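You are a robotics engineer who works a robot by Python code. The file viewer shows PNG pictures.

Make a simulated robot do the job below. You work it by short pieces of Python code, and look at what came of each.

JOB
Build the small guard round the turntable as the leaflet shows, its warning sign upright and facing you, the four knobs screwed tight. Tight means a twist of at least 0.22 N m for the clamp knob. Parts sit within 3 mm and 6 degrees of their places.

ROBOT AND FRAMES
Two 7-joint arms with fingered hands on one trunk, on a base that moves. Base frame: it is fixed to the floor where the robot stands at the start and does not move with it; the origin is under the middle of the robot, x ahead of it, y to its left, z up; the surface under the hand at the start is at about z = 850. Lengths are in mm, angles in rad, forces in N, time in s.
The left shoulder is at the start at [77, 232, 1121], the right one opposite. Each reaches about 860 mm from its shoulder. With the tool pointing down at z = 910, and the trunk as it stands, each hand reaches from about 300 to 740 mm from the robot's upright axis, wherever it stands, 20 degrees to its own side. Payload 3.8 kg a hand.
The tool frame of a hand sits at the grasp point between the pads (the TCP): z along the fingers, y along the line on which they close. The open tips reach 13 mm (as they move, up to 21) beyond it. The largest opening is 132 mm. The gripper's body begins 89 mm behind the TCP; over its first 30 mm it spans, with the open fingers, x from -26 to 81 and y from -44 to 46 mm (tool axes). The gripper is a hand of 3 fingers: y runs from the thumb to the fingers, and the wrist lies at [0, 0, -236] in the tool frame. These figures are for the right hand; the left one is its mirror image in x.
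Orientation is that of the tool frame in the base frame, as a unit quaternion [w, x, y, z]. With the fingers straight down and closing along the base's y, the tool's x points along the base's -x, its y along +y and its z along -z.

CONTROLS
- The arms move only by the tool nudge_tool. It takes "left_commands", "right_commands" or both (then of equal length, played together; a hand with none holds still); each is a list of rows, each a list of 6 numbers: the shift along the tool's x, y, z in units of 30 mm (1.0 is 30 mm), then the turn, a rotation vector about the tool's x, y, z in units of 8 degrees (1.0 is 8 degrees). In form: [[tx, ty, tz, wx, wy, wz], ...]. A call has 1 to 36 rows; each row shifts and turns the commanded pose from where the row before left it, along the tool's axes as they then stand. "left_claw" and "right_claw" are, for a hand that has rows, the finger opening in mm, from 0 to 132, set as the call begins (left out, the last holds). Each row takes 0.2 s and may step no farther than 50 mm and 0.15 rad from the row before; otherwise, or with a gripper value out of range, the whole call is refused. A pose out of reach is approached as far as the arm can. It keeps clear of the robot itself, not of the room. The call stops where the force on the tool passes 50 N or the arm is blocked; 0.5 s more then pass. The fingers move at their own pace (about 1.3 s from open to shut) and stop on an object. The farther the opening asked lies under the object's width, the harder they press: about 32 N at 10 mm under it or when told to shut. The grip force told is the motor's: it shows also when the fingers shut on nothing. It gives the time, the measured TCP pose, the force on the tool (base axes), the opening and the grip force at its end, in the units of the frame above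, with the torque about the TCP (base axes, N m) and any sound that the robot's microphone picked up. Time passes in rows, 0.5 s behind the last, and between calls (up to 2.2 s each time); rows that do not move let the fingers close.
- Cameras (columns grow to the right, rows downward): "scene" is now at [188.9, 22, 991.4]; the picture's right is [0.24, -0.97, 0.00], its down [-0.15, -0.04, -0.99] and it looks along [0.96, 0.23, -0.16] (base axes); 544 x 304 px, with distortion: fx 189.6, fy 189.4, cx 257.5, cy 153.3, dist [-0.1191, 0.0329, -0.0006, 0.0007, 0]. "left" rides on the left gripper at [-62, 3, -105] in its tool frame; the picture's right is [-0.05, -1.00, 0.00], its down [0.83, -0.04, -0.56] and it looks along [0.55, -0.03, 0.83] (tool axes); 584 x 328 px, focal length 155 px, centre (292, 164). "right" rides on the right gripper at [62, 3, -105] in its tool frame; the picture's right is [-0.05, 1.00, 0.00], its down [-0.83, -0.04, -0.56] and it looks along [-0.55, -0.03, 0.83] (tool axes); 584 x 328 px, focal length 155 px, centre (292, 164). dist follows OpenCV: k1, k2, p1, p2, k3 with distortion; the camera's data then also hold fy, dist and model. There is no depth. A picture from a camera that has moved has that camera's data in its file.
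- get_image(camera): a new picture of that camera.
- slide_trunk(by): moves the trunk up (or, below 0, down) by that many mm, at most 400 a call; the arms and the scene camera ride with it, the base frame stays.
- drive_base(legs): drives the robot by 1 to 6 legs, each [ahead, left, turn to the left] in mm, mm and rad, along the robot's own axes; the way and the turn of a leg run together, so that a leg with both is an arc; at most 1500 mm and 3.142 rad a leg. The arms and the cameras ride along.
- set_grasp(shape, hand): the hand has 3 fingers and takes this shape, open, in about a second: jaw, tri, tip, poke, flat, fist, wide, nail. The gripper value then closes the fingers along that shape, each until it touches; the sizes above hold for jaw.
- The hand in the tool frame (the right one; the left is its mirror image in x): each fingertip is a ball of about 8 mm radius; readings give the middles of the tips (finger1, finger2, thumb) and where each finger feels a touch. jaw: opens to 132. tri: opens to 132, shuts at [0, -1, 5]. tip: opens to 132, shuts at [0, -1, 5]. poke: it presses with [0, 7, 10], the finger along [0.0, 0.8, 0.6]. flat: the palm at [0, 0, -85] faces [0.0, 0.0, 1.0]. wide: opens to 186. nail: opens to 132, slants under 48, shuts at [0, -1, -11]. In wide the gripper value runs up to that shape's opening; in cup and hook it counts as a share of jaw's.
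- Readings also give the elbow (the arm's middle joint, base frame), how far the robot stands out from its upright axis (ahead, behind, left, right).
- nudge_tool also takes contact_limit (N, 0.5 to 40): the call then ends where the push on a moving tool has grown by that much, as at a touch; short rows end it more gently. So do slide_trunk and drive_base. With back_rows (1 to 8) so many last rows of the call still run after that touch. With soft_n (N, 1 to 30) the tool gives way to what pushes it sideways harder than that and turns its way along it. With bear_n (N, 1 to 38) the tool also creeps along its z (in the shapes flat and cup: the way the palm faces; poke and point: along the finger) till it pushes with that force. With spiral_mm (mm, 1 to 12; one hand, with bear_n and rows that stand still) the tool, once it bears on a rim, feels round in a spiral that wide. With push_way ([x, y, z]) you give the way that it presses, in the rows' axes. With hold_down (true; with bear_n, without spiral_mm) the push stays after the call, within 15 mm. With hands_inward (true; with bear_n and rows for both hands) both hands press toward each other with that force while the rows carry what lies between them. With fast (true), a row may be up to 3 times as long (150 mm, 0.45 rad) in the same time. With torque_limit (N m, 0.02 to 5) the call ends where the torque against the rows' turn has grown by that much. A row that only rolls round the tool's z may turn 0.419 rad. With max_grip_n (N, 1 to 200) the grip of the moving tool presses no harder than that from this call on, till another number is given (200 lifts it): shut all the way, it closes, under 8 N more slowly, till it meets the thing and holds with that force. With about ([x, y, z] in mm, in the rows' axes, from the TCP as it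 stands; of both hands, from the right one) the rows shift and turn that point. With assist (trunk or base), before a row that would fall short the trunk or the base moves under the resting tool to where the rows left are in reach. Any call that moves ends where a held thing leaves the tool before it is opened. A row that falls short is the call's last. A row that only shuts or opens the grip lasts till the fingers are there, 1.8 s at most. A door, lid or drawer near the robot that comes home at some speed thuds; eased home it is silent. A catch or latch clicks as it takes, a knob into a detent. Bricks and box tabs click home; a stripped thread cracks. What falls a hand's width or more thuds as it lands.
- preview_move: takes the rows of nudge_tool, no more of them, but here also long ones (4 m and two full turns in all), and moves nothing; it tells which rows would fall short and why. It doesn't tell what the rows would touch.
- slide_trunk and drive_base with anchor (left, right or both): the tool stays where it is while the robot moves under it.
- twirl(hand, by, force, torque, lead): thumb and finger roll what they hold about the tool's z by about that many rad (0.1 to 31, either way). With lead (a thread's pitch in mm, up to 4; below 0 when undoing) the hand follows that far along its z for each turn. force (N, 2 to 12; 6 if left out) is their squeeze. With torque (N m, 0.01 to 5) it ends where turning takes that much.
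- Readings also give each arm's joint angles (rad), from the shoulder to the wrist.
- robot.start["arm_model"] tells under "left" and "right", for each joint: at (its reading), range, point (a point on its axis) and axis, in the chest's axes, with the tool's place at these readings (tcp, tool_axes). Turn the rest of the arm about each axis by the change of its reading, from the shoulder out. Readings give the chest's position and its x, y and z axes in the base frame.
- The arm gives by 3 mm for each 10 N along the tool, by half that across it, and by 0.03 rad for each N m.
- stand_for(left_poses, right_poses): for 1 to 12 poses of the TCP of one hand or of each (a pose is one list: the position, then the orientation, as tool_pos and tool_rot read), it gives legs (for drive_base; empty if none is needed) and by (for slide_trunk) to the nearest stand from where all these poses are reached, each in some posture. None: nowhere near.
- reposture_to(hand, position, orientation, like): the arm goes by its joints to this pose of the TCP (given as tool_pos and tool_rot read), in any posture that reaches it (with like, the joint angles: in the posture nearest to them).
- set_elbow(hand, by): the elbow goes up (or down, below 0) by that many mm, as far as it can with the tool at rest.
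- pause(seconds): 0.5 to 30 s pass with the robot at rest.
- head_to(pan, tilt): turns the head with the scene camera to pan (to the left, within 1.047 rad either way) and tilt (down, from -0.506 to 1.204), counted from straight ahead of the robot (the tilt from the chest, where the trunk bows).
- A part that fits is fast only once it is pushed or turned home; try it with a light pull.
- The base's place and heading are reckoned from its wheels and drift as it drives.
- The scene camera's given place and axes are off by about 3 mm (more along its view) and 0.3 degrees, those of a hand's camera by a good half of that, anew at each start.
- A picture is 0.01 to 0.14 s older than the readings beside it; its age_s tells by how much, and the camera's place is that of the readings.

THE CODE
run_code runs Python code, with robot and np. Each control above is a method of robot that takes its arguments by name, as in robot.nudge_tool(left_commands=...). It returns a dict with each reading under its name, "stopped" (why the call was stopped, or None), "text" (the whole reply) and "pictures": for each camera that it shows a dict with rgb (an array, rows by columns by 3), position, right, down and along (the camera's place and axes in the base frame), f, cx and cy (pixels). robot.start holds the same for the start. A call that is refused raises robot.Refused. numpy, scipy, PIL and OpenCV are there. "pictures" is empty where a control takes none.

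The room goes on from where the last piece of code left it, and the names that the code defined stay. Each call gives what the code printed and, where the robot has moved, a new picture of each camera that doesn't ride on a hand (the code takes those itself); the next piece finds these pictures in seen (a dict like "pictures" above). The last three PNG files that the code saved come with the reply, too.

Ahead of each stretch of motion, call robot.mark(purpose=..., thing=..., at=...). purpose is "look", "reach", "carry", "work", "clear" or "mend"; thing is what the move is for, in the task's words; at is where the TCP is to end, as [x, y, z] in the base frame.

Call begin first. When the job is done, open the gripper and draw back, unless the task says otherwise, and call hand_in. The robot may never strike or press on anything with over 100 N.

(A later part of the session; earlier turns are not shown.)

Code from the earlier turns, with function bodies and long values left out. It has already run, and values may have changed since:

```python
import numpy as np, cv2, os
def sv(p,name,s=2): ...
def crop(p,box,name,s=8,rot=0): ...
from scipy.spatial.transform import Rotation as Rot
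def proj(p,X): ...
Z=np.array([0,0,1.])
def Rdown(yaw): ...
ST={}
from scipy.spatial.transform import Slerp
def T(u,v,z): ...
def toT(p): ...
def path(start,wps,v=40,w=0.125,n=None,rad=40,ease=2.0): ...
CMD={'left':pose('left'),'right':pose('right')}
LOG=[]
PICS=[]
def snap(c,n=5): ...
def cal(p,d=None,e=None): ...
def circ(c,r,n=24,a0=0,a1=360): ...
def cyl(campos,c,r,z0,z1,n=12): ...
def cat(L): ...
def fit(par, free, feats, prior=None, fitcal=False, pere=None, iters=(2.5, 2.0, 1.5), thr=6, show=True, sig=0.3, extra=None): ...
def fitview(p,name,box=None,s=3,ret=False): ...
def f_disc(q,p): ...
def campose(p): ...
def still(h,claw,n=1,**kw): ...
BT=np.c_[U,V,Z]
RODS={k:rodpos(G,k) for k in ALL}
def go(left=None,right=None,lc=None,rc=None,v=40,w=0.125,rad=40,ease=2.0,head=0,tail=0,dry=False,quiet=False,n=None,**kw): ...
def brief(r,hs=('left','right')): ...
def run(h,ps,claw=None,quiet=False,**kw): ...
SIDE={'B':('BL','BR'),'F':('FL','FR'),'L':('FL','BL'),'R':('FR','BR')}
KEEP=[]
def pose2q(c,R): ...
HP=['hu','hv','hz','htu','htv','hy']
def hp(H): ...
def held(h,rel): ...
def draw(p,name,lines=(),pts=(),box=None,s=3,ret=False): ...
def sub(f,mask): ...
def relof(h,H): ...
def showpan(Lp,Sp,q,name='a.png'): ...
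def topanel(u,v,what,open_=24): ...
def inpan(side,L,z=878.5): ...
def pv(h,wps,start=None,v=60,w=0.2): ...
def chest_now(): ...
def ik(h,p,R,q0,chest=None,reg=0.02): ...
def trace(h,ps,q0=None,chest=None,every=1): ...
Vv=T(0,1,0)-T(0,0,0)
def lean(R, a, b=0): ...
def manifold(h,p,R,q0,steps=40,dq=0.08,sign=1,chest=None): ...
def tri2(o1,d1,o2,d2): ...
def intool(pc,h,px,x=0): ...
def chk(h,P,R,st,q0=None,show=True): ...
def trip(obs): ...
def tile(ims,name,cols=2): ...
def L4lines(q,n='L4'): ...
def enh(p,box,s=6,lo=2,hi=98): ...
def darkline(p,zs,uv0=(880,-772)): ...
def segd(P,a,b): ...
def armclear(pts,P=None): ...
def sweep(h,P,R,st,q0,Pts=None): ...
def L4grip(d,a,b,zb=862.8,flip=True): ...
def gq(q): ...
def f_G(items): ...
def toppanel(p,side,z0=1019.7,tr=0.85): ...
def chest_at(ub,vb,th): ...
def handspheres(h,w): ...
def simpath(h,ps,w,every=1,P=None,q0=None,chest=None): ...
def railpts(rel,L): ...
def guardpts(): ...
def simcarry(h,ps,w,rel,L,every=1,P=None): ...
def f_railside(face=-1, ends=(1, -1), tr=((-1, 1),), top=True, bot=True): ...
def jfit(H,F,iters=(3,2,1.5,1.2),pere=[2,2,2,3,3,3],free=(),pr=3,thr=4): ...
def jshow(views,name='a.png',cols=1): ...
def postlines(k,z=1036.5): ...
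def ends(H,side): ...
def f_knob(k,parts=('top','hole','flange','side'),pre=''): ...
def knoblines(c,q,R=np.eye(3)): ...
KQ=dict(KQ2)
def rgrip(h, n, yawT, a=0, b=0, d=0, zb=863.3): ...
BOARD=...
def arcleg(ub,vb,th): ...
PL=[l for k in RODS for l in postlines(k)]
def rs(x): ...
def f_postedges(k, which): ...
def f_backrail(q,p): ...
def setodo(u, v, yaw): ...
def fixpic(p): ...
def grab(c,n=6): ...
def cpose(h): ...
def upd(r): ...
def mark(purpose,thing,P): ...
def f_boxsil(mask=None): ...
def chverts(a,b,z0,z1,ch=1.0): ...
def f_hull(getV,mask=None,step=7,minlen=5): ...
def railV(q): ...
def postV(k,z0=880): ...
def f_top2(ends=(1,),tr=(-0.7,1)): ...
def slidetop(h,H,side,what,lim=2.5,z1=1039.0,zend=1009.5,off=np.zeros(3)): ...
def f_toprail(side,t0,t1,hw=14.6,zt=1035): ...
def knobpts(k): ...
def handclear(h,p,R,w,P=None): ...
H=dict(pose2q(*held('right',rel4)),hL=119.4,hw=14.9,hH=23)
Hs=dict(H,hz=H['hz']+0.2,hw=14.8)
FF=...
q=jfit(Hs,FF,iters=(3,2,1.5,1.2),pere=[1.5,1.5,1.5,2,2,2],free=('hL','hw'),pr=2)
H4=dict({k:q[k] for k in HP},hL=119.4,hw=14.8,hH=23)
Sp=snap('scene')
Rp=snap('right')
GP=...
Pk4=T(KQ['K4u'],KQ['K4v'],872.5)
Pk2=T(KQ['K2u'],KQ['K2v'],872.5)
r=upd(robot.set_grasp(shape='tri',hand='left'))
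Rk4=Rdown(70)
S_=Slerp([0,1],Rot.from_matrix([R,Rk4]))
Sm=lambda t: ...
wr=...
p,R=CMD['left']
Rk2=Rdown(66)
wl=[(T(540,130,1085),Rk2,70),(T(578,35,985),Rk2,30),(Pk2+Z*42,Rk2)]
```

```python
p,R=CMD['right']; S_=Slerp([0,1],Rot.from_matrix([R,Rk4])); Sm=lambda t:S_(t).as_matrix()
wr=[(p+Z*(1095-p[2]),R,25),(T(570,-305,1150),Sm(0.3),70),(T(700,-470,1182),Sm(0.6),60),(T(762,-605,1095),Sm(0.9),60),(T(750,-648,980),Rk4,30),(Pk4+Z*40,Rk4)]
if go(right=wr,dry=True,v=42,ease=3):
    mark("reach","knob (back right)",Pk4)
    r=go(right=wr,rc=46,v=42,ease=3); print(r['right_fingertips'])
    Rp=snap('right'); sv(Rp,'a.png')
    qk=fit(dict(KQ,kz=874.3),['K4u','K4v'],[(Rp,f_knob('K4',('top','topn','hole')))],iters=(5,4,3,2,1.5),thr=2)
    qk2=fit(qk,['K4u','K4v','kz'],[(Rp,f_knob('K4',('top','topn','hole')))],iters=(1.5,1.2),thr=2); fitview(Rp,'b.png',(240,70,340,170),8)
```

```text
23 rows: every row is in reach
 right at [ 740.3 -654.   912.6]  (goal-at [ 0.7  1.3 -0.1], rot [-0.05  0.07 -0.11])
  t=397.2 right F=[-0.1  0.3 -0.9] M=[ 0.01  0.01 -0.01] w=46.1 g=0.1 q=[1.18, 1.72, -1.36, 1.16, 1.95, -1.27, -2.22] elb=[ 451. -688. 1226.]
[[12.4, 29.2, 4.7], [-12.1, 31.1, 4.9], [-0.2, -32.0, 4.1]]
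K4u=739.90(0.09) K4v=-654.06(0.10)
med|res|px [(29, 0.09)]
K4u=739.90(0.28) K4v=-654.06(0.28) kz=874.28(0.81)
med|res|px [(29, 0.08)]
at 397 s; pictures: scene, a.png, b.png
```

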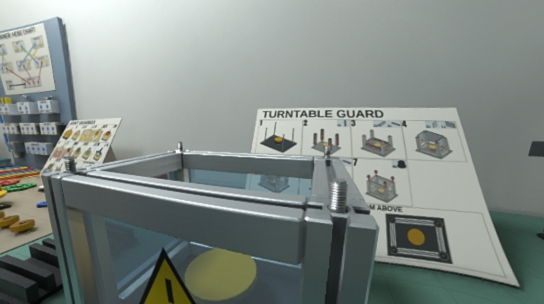

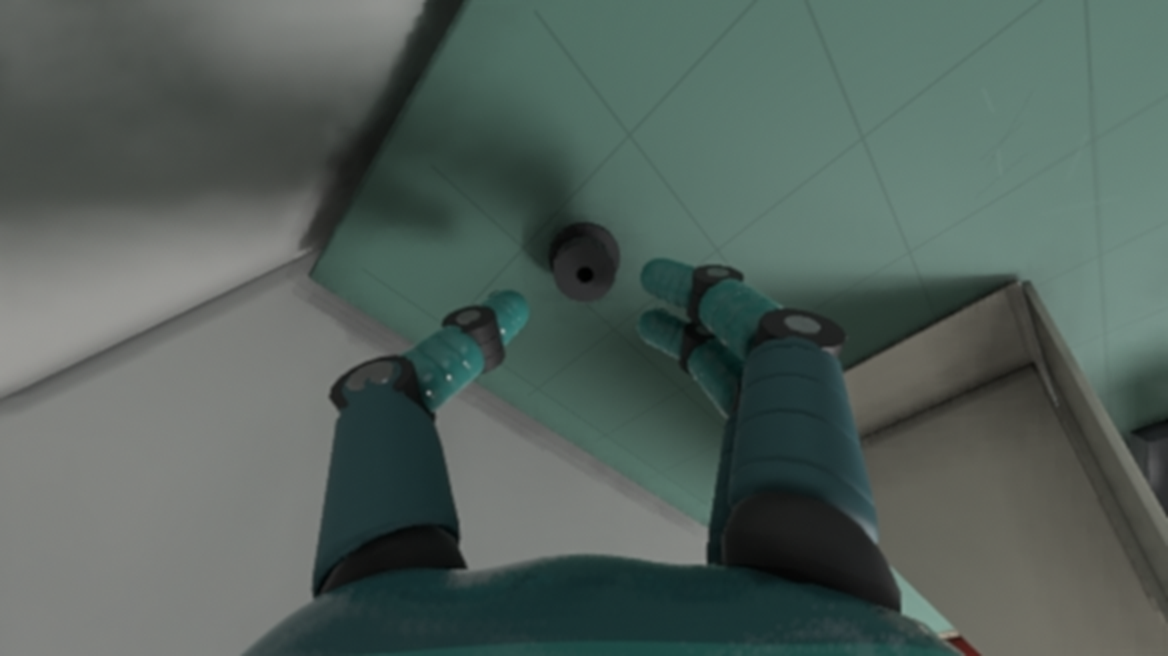

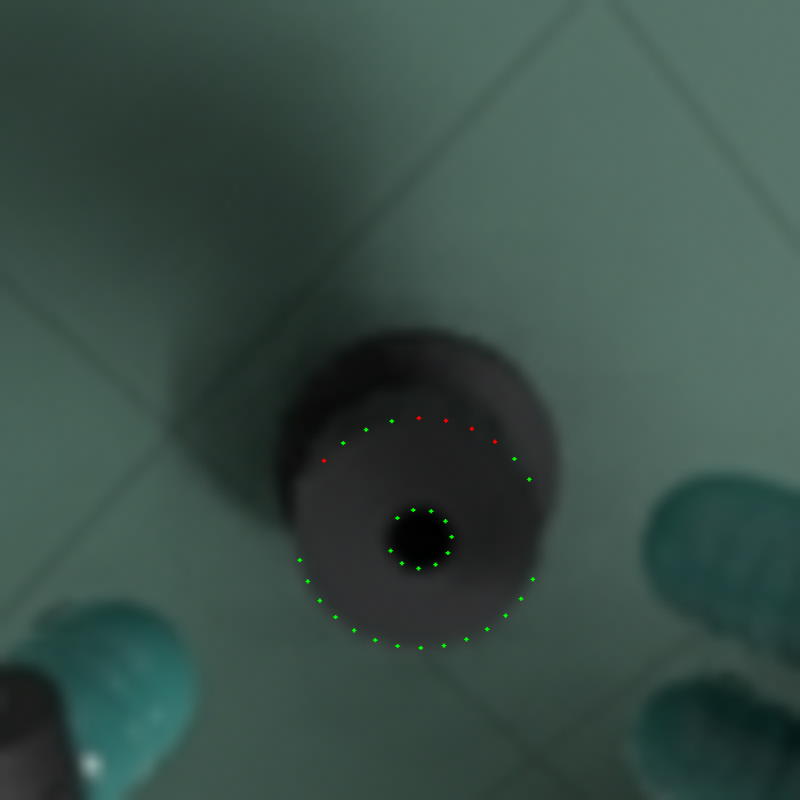

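```python
def knobgrip(h,u,v,R,what,zt=874.3,claw=16):
    P=T(u,v,zt-1.6)-R[:,1]*0.9
    mark("reach",what,P)
    r=go(**{h:[(P+Z*20,R,5),(P,R)]},v=6,ease=1.5,contact_limit=4)
    assert not r['stopped']
    return still(h,claw)
r=knobgrip('right',739.9,-654.06,Rk4,"knob (back right)")
Rp=snap('right'); crop(Rp,(230,90,360,200),'a.png',8)
def f_hknob(parts=('top','topn','hole'),mask=None):
    # held knob; pose: centre of the flange's underside
    def f(q,p):
        c,R=hp(q); cam=R.T@(p['position']-c); d=np.degrees(np.arctan2(-cam[1],-cam[0])); L=[]; Hk=q.get('kH',23.5)
        if 'top' in parts: L.append(circ([0,0,Hk],15.5,14,d-70,d+80))
        if 'topn' in parts: L.append(circ([0,0,Hk],15.5,10,d+180-60,d+180+72))
        if 'hole' in parts: L.append(circ([0,0,Hk],4.0,10,0,360))
        if 'flange' in parts: L.append(circ([0,0,0.5],20.1,14,d+180-70,d+180+80))
        X,Tn=cat(L); return X@R.T+c,Tn@R.T
    KEEP.append(f); return sub(f,mask) if mask else f
p,R=cpose('right')
HK=dict(hu=739.9,hv=-654.06,hz=850.8,htu=0,htv=0,hy=0)
HK=fit(HK,['hu','hv','hz','htu','htv'],[(Rp,f_hknob(('top','topn','hole','flange')))],prior={'hz':1,'htu':3,'htv':3},iters=(3,2,1.5,1.2),thr=2); fitview(Rp,'b.png',(240,100,340,190),9)
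c,Rh=hp(HK); print('in tool',(R.T@(c-p)).round(2),(R.T@(c+Rh[:,2]*17-p)).round(2),(R.T@Rh[:,2]).round(3))
```

```text
right at [ 741.6 -654.7  874.9]  (goal-at [-1.   0.1 -2.2], rot [-0.17  0.11 -0.07])
  t=399.5 right F=[-0.3  0.4 -0.1] M=[-0.   -0.01 -0.01] w=46.1 g=0.1 q=[1.19, 1.69, -1.46, 1.15, 1.99, -1.17, -2.24] elb=[ 462. -681. 1212.]
  t=400.6 right F=[-0.  -0.1 -0.4] M=[ 0.02 -0.02 -0.02] w=26.5 g=32.3 q=[1.19, 1.69, -1.46, 1.15, 1.99, -1.17, -2.24] elb=[ 462. -681. 1212.]
    > left_mean force: [0.17, -0.25, -0.02]
    > right_mean force: [-0.22, -0.18, -0.03]
    > right_touch: [[9.1, 15.6, 3.9], [-9.7, 14.9, 3.6], [0.7, -13.2, 3.9]]
   tips [[12.0, 19.8, 4.1], [-11.9, 20.1, 5.2], [-0.2, -18.3, 2.5]]
hu=741.44(0.25) hv=-652.90(0.20) hz=851.17(0.37) htu=-4.13(0.53) htv=-0.18(0.43)
med|res|px [(44, 0.16)]
in tool [-1.18  1.36 23.55] [-0.39  2.25  6.59] [ 0.046  0.052 -0.998]
at 401 s; pictures: scene, a.png, b.png
```

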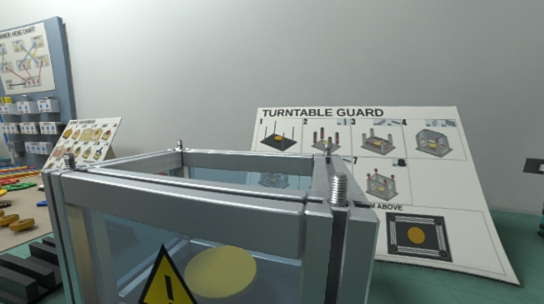

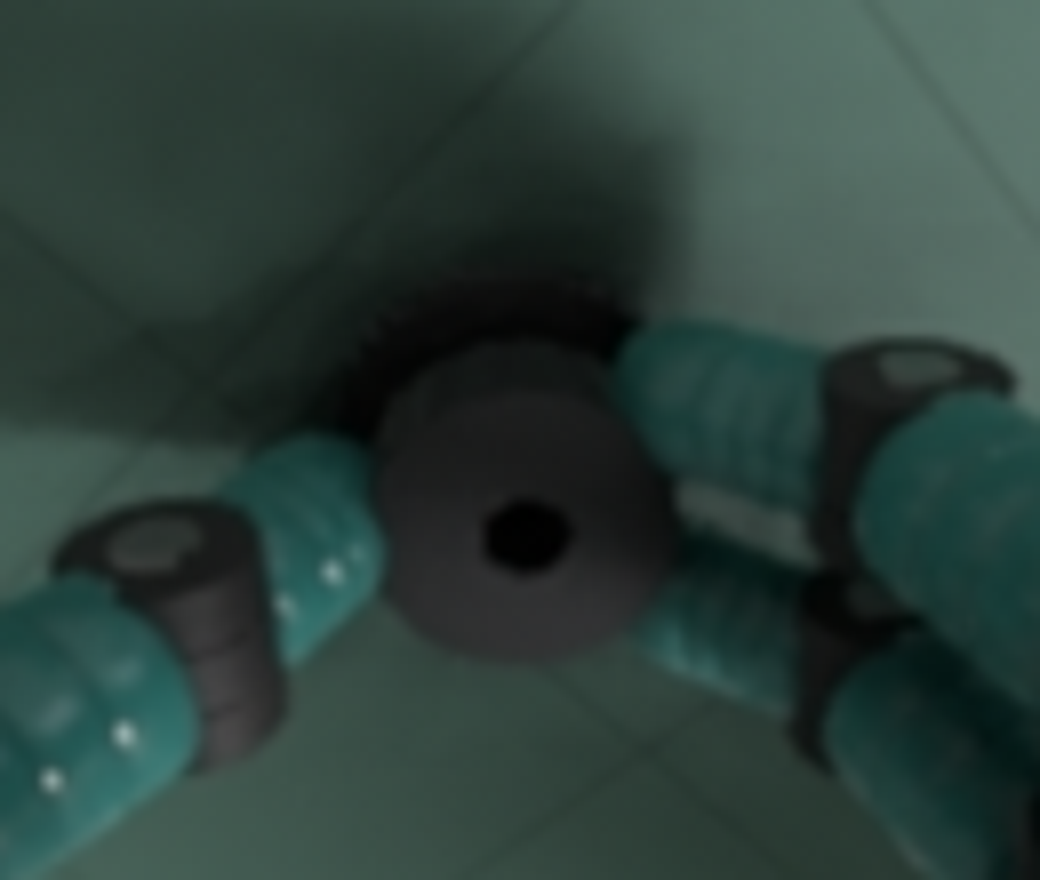

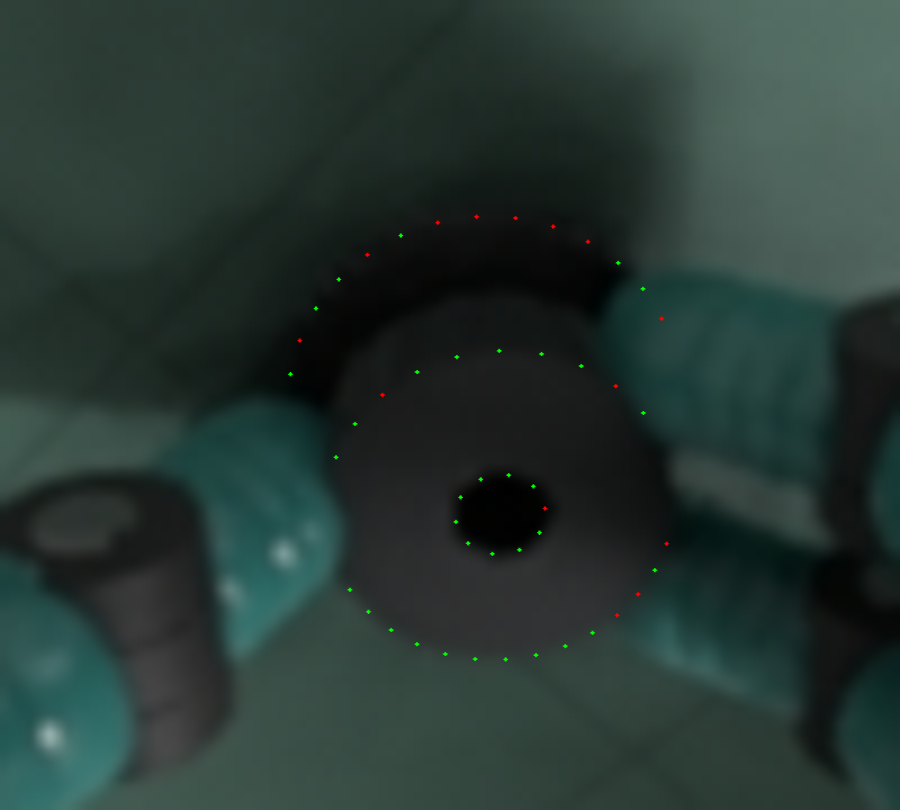

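```python
p,R=cpose('right'); HK=dict(HK,htu=-2,htv=-0.5,hu=741.1,hv=-653.0); relK=relof('right',HK)
def yawfor(h,P,j7,yaw0,q0):
    yaw=yaw0
    for it in range(4):
        q,e,m=ik(h,P,Rdown(yaw),q0); q0=q
        d=np.degrees(j7-q[6])*(-1 if h=='right' else 1)
        if abs(d)<1: break
        for k in range(int(abs(d)//30)+1):
            yaw+=d/(int(abs(d)//30)+1); q0,e,m=ik(h,P,Rdown(yaw),q0)
    return yaw,q0
PB=RODS['BR']+Z*(1058+23.5)
yw,qq=yawfor('right',PB,-2.8,21.5,np.array([1.97,1.11,-1.23,2.2,1.84,-1.54,0.3])); print(yw,qq.round(2))
p,R=CMD['right']; y0=70; Ry=lambda t:Rdown(y0+(yw-y0)*t)
Rg=Rdown(yw); Pg=RODS['BR']+Z*1058-Rg@relK[0]
wr=[(p+Z*80,Ry(0.02),30),(T(755,-610,1100),Ry(0.12),60),(T(700,-480,1192),Ry(0.35),60),(T(600,-330,1170),Ry(0.65),70),(Pg+Z*40,Ry(0.95),25),(Pg,Rg)]
ps=path(CMD['right'],wr,40,0.135,ease=3); trace('right',ps,every=3)
simpath('right',ps,30,3)
go(right=wr,dry=True,v=40,w=0.135,ease=3)
```

```text
198.3824984424771 [ 1.72  1.07 -0.96  1.97  1.85 -1.82 -2.8 ]
0 [ 742. -655.  882.] err 0.0 [ 1.2   1.69 -1.46  1.15  1.98 -1.19 -2.24] minmargin j7 0.77 elbow [ 460. -681. 1216.]
3 [ 743. -649.  974.] err 0.0 [ 1.36  1.77 -1.38  1.16  1.91 -1.43 -2.27] minmargin j6 0.58 elbow [ 449. -686. 1243.]
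6 [ 750. -608. 1085.] err 0.0 [ 1.61  1.71 -1.27  1.08  1.77 -1.76 -2.38] minmargin j6 0.25 elbow [ 463. -665. 1262.]
9 [ 718. -524. 1161.] err 0.0 [ 1.8   1.65 -1.18  1.23  1.75 -1.96 -2.47] minmargin j6 0.05 elbow [ 472. -645. 1280.]
12 [ 668. -432. 1185.] err 0.0 [ 1.89  1.58 -1.15  1.46  1.86 -2.   -2.51] minmargin j6 0.01 elbow [ 482. -626. 1290.]
15 [ 607. -343. 1170.] err 0.0 [ 1.89  1.47 -1.11  1.69  1.95 -1.93 -2.56] minmargin j6 0.07 elbow [ 499. -597. 1291.]
18 [ 543. -263. 1145.] err 0.0 [ 1.89  1.3  -1.09  1.85  1.98 -1.85 -2.64] minmargin j6 0.15 elbow [ 520. -546. 1287.]
21 [ 491. -202. 1108.] err 0.0 [ 1.87  1.12 -1.09  1.93  1.94 -1.77 -2.77] minmargin j7 0.23 elbow [ 536. -490. 1274.]
23 [ 490. -201. 1082.] err 0.0 [ 1.82  1.11 -1.1   1.97  1.89 -1.73 -2.83] minmargin j7 0.17 elbow [ 539. -491. 1261.]
0 [ 742. -655.  882.] err 0 j4 1.15 {'obs': 158, 'back': 96, 'right': 59, 'table': 17} arm 152 elb [ 460. -681. 1216.]
3 [ 743. -649.  974.] err 0 j4 1.16 {'obs': 142, 'back': 92, 'right': 61, 'table': 109} arm 157 elb [ 449. -686. 1243.]
6 [ 750. -608. 1085.] err 0 j4 1.08 {'obs': 102, 'back': 81, 'right': 95, 'table': 221} arm 178 elb [ 463. -665. 1262.]
9 [ 718. -524. 1161.] err 0 j4 1.23 {'obs': 54, 'back': 107, 'right': 171, 'table': 297} arm 200 elb [ 472. -645. 1280.]
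12 [ 668. -432. 1185.] err 0 j4 1.46 {'obs': 59, 'back': 159, 'right': 264, 'table': 320} arm 220 elb [ 482. -626. 1290.]
15 [ 607. -343. 1170.] err 0 j4 1.69 {'obs': 86, 'back': 222, 'right': 364, 'table': 306} arm 222 elb [ 499. -597. 1291.]
18 [ 543. -263. 1145.] err 0 j4 1.85 {'obs': 135, 'back': 268, 'right': 461, 'table': 280} arm 215 elb [ 520. -546. 1287.]
21 [ 491. -202. 1108.] err 0 j4 1.93 {'obs': 162, 'back': 311, 'right': 520, 'table': 243} arm 189 elb [ 536. -490. 1274.]
23 [ 490. -201. 1082.] err 0 j4 1.97 {'obs': 148, 'back': 311, 'right': 522, 'table': 217} arm 178 elb [ 539. -491. 1261.]
24 rows: every row is in reach
at 401 s; pictures: scene
```

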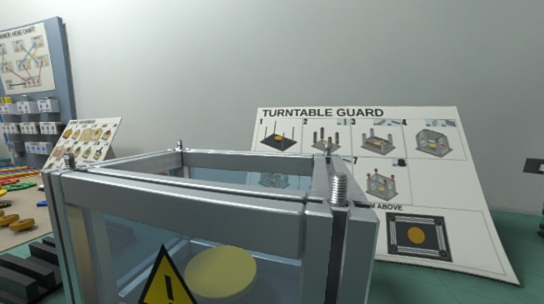

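```python
mark("carry","knob (back right)",Pg-Z*12)
r=go(right=wr,v=40,w=0.135,ease=3)
Sp=snap('scene'); Rp=snap('right'); Lp=snap('left')
def klines(H):
    c,R=hp(H); return knoblines(c,dict(KQ,kz=874.0),R)
H=pose2q(*held('right',relK)); print(H)
draw(cal(Sp),'a.png',klines(H)+PL,box=(295,100,365,170),s=14); draw(cal(Rp),'b.png',klines(H)+PL,box=(230,70,350,200),s=8)
```

```text
right at [ 490.7 -201.  1080.2]  (goal-at [-0.4 -0.3  1.3], rot [ 0.07 -0.02  0.16])
  t=405.8 right F=[ 0.9  0.3 -0.5] M=[0.02 0.02 0.05] w=26.3 g=32.7 q=[1.8, 1.1, -1.08, 1.98, 1.88, -1.75, -2.82] elb=[ 544. -488. 1255.]
    > right_touch: [[9.1, 14.2, 4.2], [-9.1, 15.3, 4.2], [1.2, -12.6, 3.1]]
{'hu': np.float64(489.73845531800043), 'hv': np.float64(-202.54774762907954), 'hz': np.float64(1056.6769395134368), 'htu': np.float64(1.4543111629456402), 'htv': np.float64(-1.2001046981484065), 'hy': np.float64(128.14937007285712)}
at 406 s; pictures: scene, a.png, b.png
```

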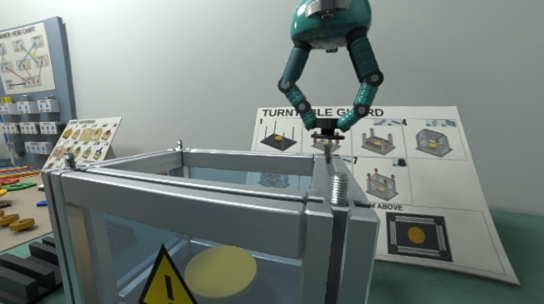

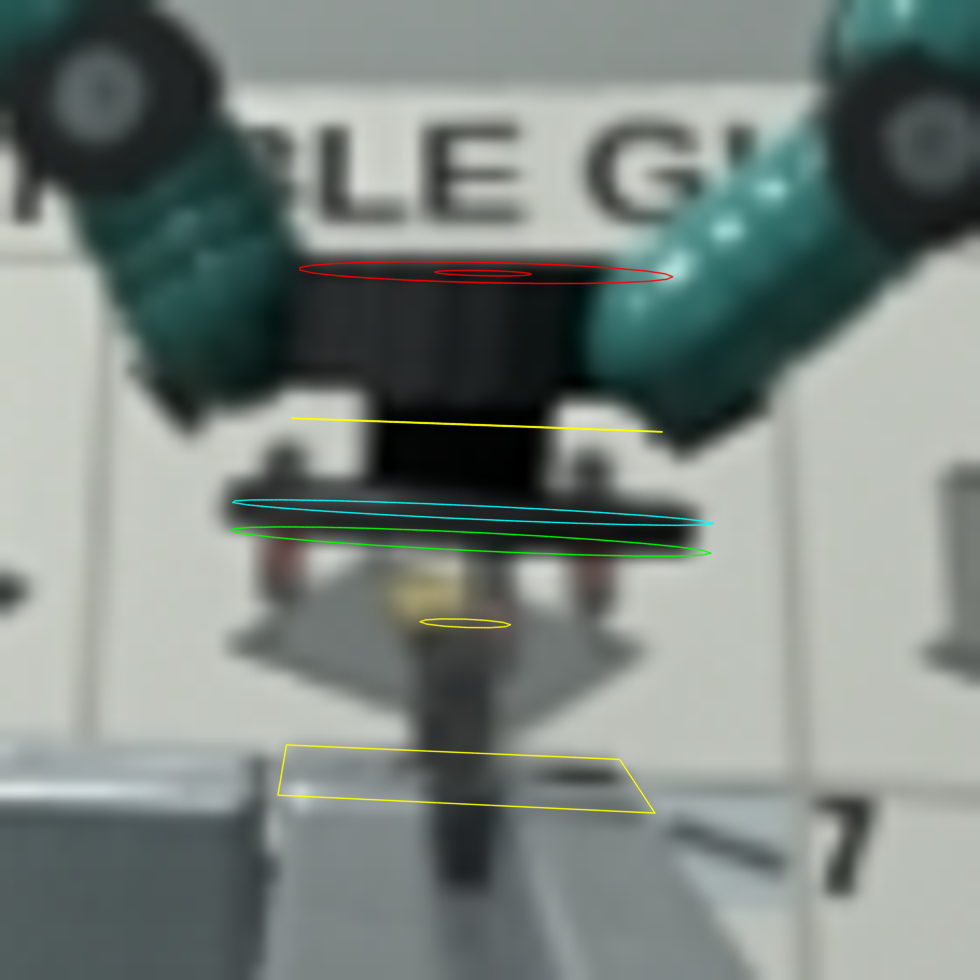

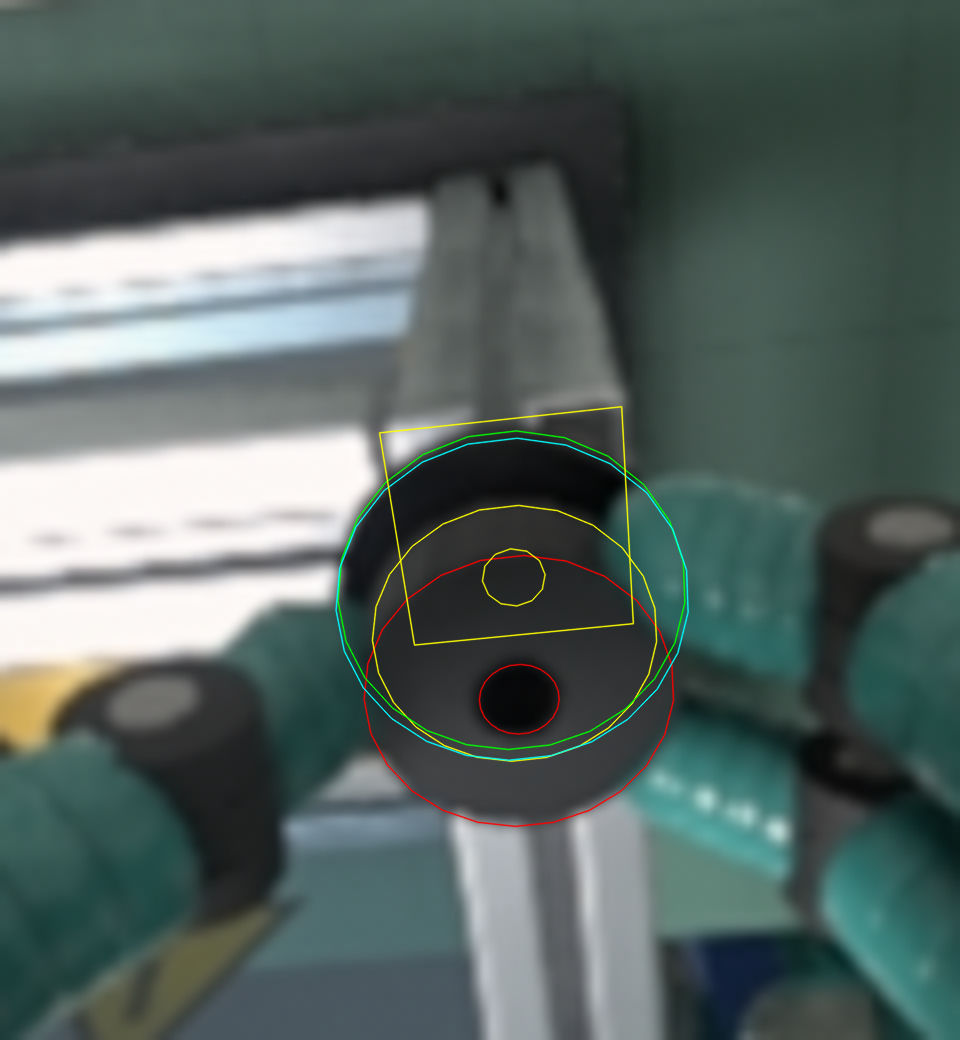

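```python
p,R=CMD['right']; g1=(p+T(-0.3,-0.2,-1.5),R); g2=(g1[0]-Z*18,R)
mark("carry","knob (back right)",p-Z*10)
r=run('right',path(CMD['right'],[g1],n=1,ease=.5)+path(g1,[g2],n=12,ease=.5),contact_limit=3)
print('flange underside z',held('right',relK)[0][2].round(1))
Sp=snap('scene'); Rp=snap('right'); H=pose2q(*held('right',relK))
draw(cal(Sp),'a.png',klines(H)+PL,box=(295,100,365,170),s=14); draw(cal(Rp),'b.png',klines(H)+PL,box=(230,70,350,200),s=8)
```

```text
right at [ 490.7 -200.5 1064.3]  (goal-at [-0.2 -0.7 -3.6], rot [ 0.13 -0.05  0.22])
  t=408.9 right F=[0.1 0.3 0.7] M=[-0.04  0.04  0.  ] w=25.8 g=31.7 q=[1.76, 1.1, -1.08, 2.0, 1.85, -1.73, -2.81] elb=[ 542. -490. 1248.]
    > right_touch: [[9.1, 14.3, 3.7], [-9.4, 14.4, 3.1], [0.2, -13.6, 3.3]]
    > stopped in row 13 (right hand): the force on the tool changed by as much as was asked; the commanded pose now lies on the row's line, as far along as the tool got
flange underside z 1040.8
at 409 s; pictures: scene, a.png, b.png
```

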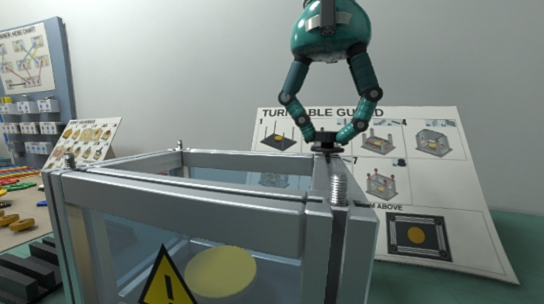

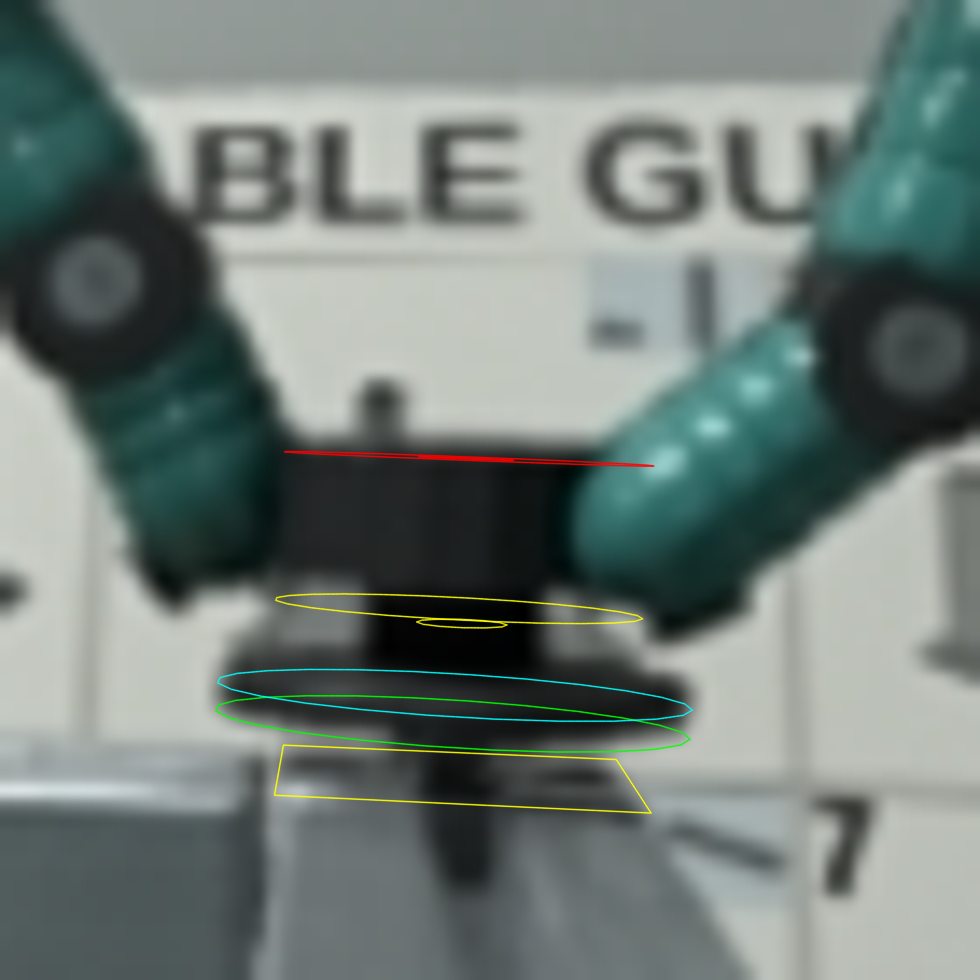

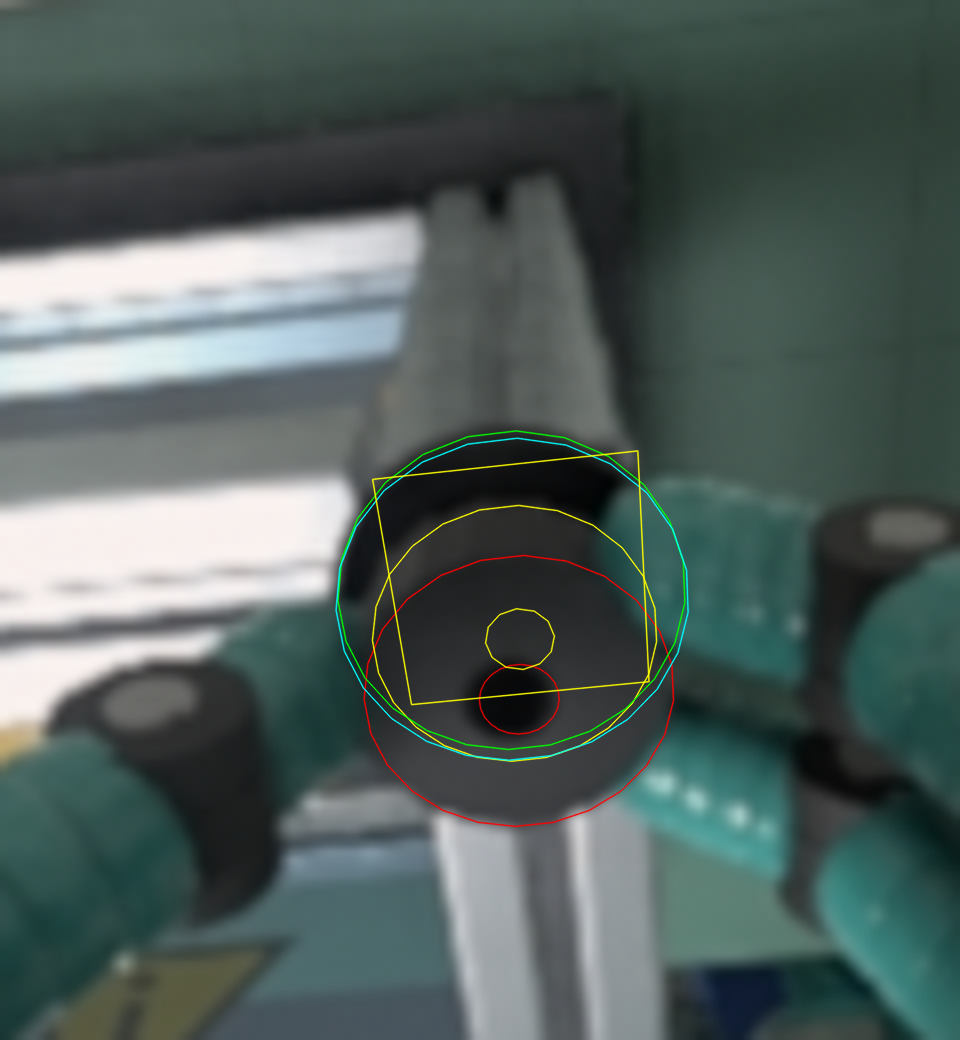

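```python
def knobaxis(h,zt=None,show=None):
    P_=snap(h); p,R=campose(P_)
    c=p+R@np.array([0,1,23.0]) if zt is None else np.r_[(p+R[:,1])[:2],zt-23.5]
    H=dict(pose2q(c,BT),htu=0,htv=0)
    H=fit(H,['hu','hv','hz'],[(P_,f_hknob(('top','topn','hole')))],prior={'hz':1.0},iters=(4,3,2,1.5,1.2),thr=2,show=False)
    c,Rh=hp(H); t=R.T@(c+Z*23.5-p); print('   knob top in tool',t.round(2),'world',toT(c).round(1))
    if show: fitview(P_,show,(240,100,340,190),9)
    return t
t=knobaxis('right',show='b.png')
def turn(h,ang,step=0.405,about=None,**kw):
    n=int(np.ceil(abs(ang)/step-1e-6)); a=ang/n/np.radians(8)
    args={h+'_commands':[[0,0,0,0,0,float(a)] for _ in range(n)]}
    if about is not None: args['about']=[float(x) for x in about]
    j0=ST[h+'_joint angles'][6]; z0=cpose(h)[0][2]
    r=upd(robot.nudge_tool(**args,**kw)); LOG.append(r['text']); CMD[h]=cpose(h); brief(r,(h,))
    print('   turned %.2f rad, dz %.2f, at'%(abs(r[h+'_joint angles'][6]-j0),CMD[h][0][2]-z0),toT(CMD[h][0]).round(1),'tilt',np.degrees(toT(CMD[h][1][:,2])[:2]).round(2)); return r
print(ST["right joints allow a turn about the tool's z of"])
mark("work","knob (back right)",CMD['right'][0]-Z*4.5)
try:
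    r=turn('right',5.65,about=[t[0],t[1],0],bear_n=3,torque_limit=0.15)
except robot.Refused as e: print('refused',e)
Sp=snap('scene'); draw(cal(Sp),'a.png',PL,box=(295,100,365,170),s=14)
```

```text
knob top in tool [ 0.49  1.03 -1.26] world [ 491.1 -201.6 1042.1]
[5.934, -0.175]
  t=412.8 right F=[-3.7  1.9  2.3] M=[-0.02  0.03  0.05] w=25.9 g=32.5 q=[2.02, 1.17, -1.43, 2.01, 1.95, -1.52, 2.78] elb=[ 524. -499. 1301.]
    > right_touch: [[9.0, 13.4, 4.8], [-9.4, 14.1, 3.7], [0.3, -13.5, 2.6]]
   turned 5.59 rad, dz -2.53, at [ 489.2 -200.8 1061.8] tilt [0.09 0.01]
at 413 s; pictures: scene, b.png, a.png
```

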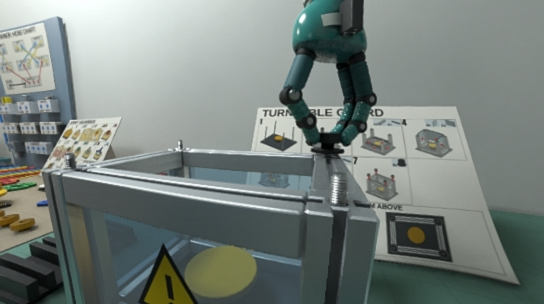

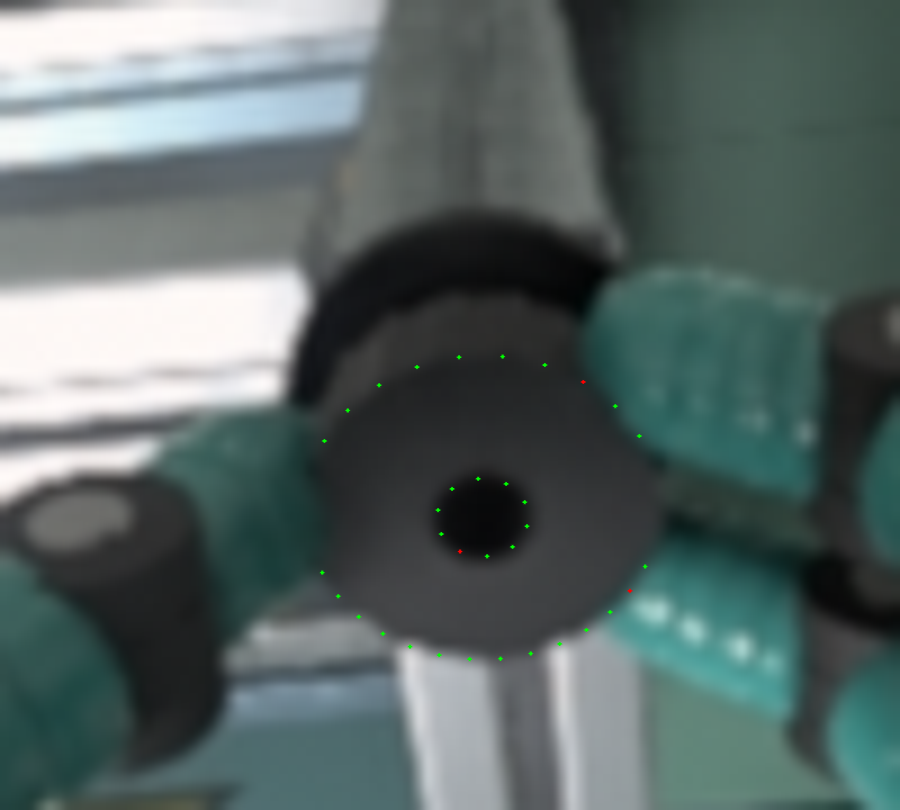

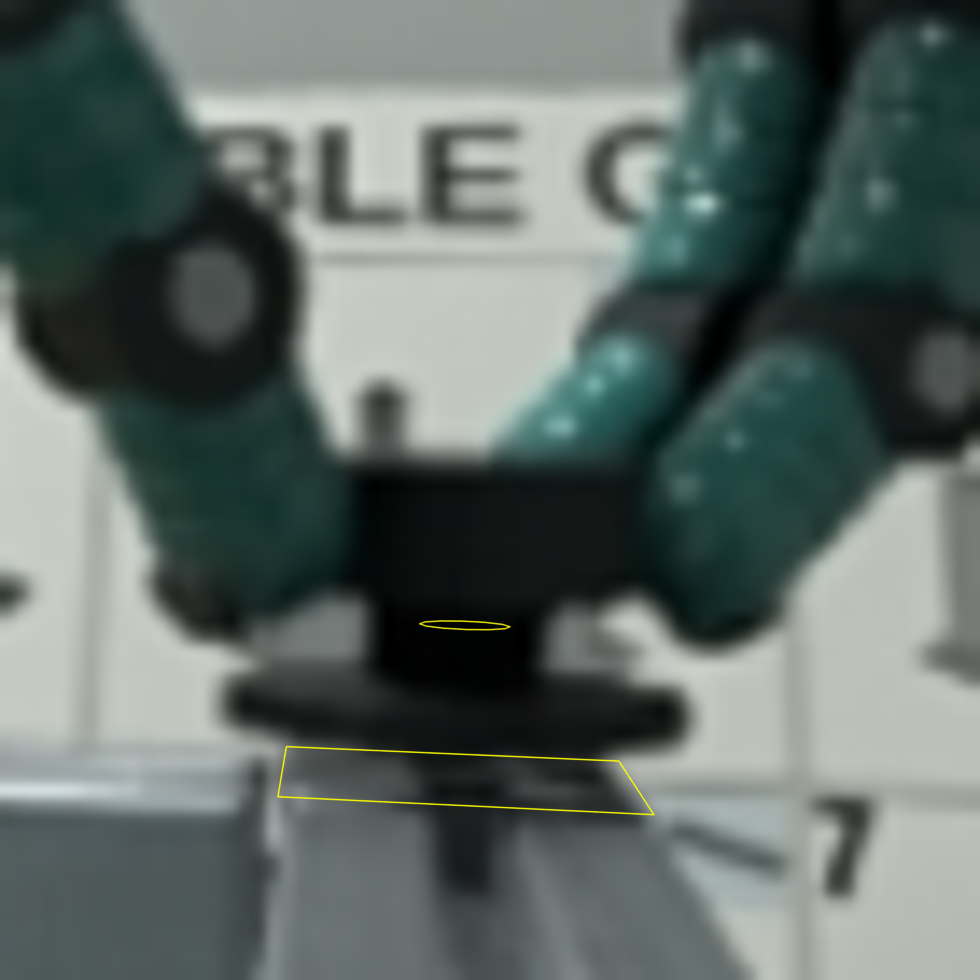

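```python
def f_knobside(q,p):
    c=T(q['hu'],q['hv'],q['hz']); dv=c-p['position']; d=np.degrees(np.arctan2(dv[1],dv[0])); L=[]
    zc=p['position'][2]-q['hz']
    L+=[circ(c+Z*0.3,19.7,7,d+180+s0,d+180+s0+45) for s0 in (-70,30)]      # underside, near rim
    L+=[circ(c+Z*q['ft'],19.7,5,d+s0,d+s0+30) for s0 in (-65,40)]            # top, far rim
    L+=cyl(p['position'],c,8.0,q['hz']+6.5,q['hz']+10.5,3)
    return cat(L)
def knobgap(k,z0,name=None,P_=None,ft=3.5,free=('hv','hz')):
    P_=P_ or snap('scene'); c=toT(RODS[k]); H=dict(hu=c[0],hv=c[1],hz=z0,ft=ft)
    H=fit(H,list(free),[(P_,f_knobside)],iters=(2,1.5,1.2),thr=3)
    if name:
        uv=proj(cal(P_),(RODS[k]+Z*1048)[None])[0]; r_=int(40*190/np.linalg.norm(RODS[k]+Z*1048-P_['position'])*1.15); fitview(P_,name,(uv[0]-r_,uv[1]-r_,uv[0]+r_,uv[1]+r_),900/(2*r_))
    return H
sc=[p for p in PICS if p['cam']=='scene'][-3:]
for P_,z0 in zip(sc[1:],(1041.7,1040.5)): knobgap('BR',z0,'a.png',P_,free=('hv','hz','ft'))
def back(h,ang,about,claw=42,step=0.41,dz=0):
    n=int(np.ceil(abs(ang)/step-1e-6)); a=-ang/n/np.radians(8)
    rows=[[0.]*6]+([[0,0,-dz/30,0,0,0]] if abs(dz)>0.3 else [])+[[0,0,0,0,0,float(a)] for _ in range(n)]
    r=upd(robot.nudge_tool(**{h+'_commands':rows,h+'_claw':float(claw)},about=[float(x) for x in about])); LOG.append(r['text']); CMD[h]=cpose(h); brief(r,(h,)); return r
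AB=[0.3,1.2,0]
r=back('right',5.65,AB,dz=0)
t=knobaxis('right',show='b.png'); knobgap('BR',1040.5,'c.png',free=('hv','hz','ft'));
```

```text
hv=-201.82(0.19) hz=1042.15(0.10) ft=3.71(0.18)
med|res|px [(30, 0.07)]
hv=-202.32(0.18) hz=1041.12(0.10) ft=3.13(0.19)
med|res|px [(30, 0.12)]
  t=417.1 right F=[ 1.3 -0.2 -1.2] M=[-0.01  0.    0.03] w=41.1 g=0.1 q=[1.7, 1.08, -1.0, 2.0, 1.82, -1.78, -2.8] elb=[ 547. -490. 1228.]
   knob top in tool [-0.3   0.37 -1.89] world [ 489.8 -203.2 1039.3]
hv=-201.91(0.22) hz=1041.19(0.11) ft=3.19(0.17)
med|res|px [(30, 0.1)]
at 417 s; pictures: scene, a.png, b.png, c.png
```

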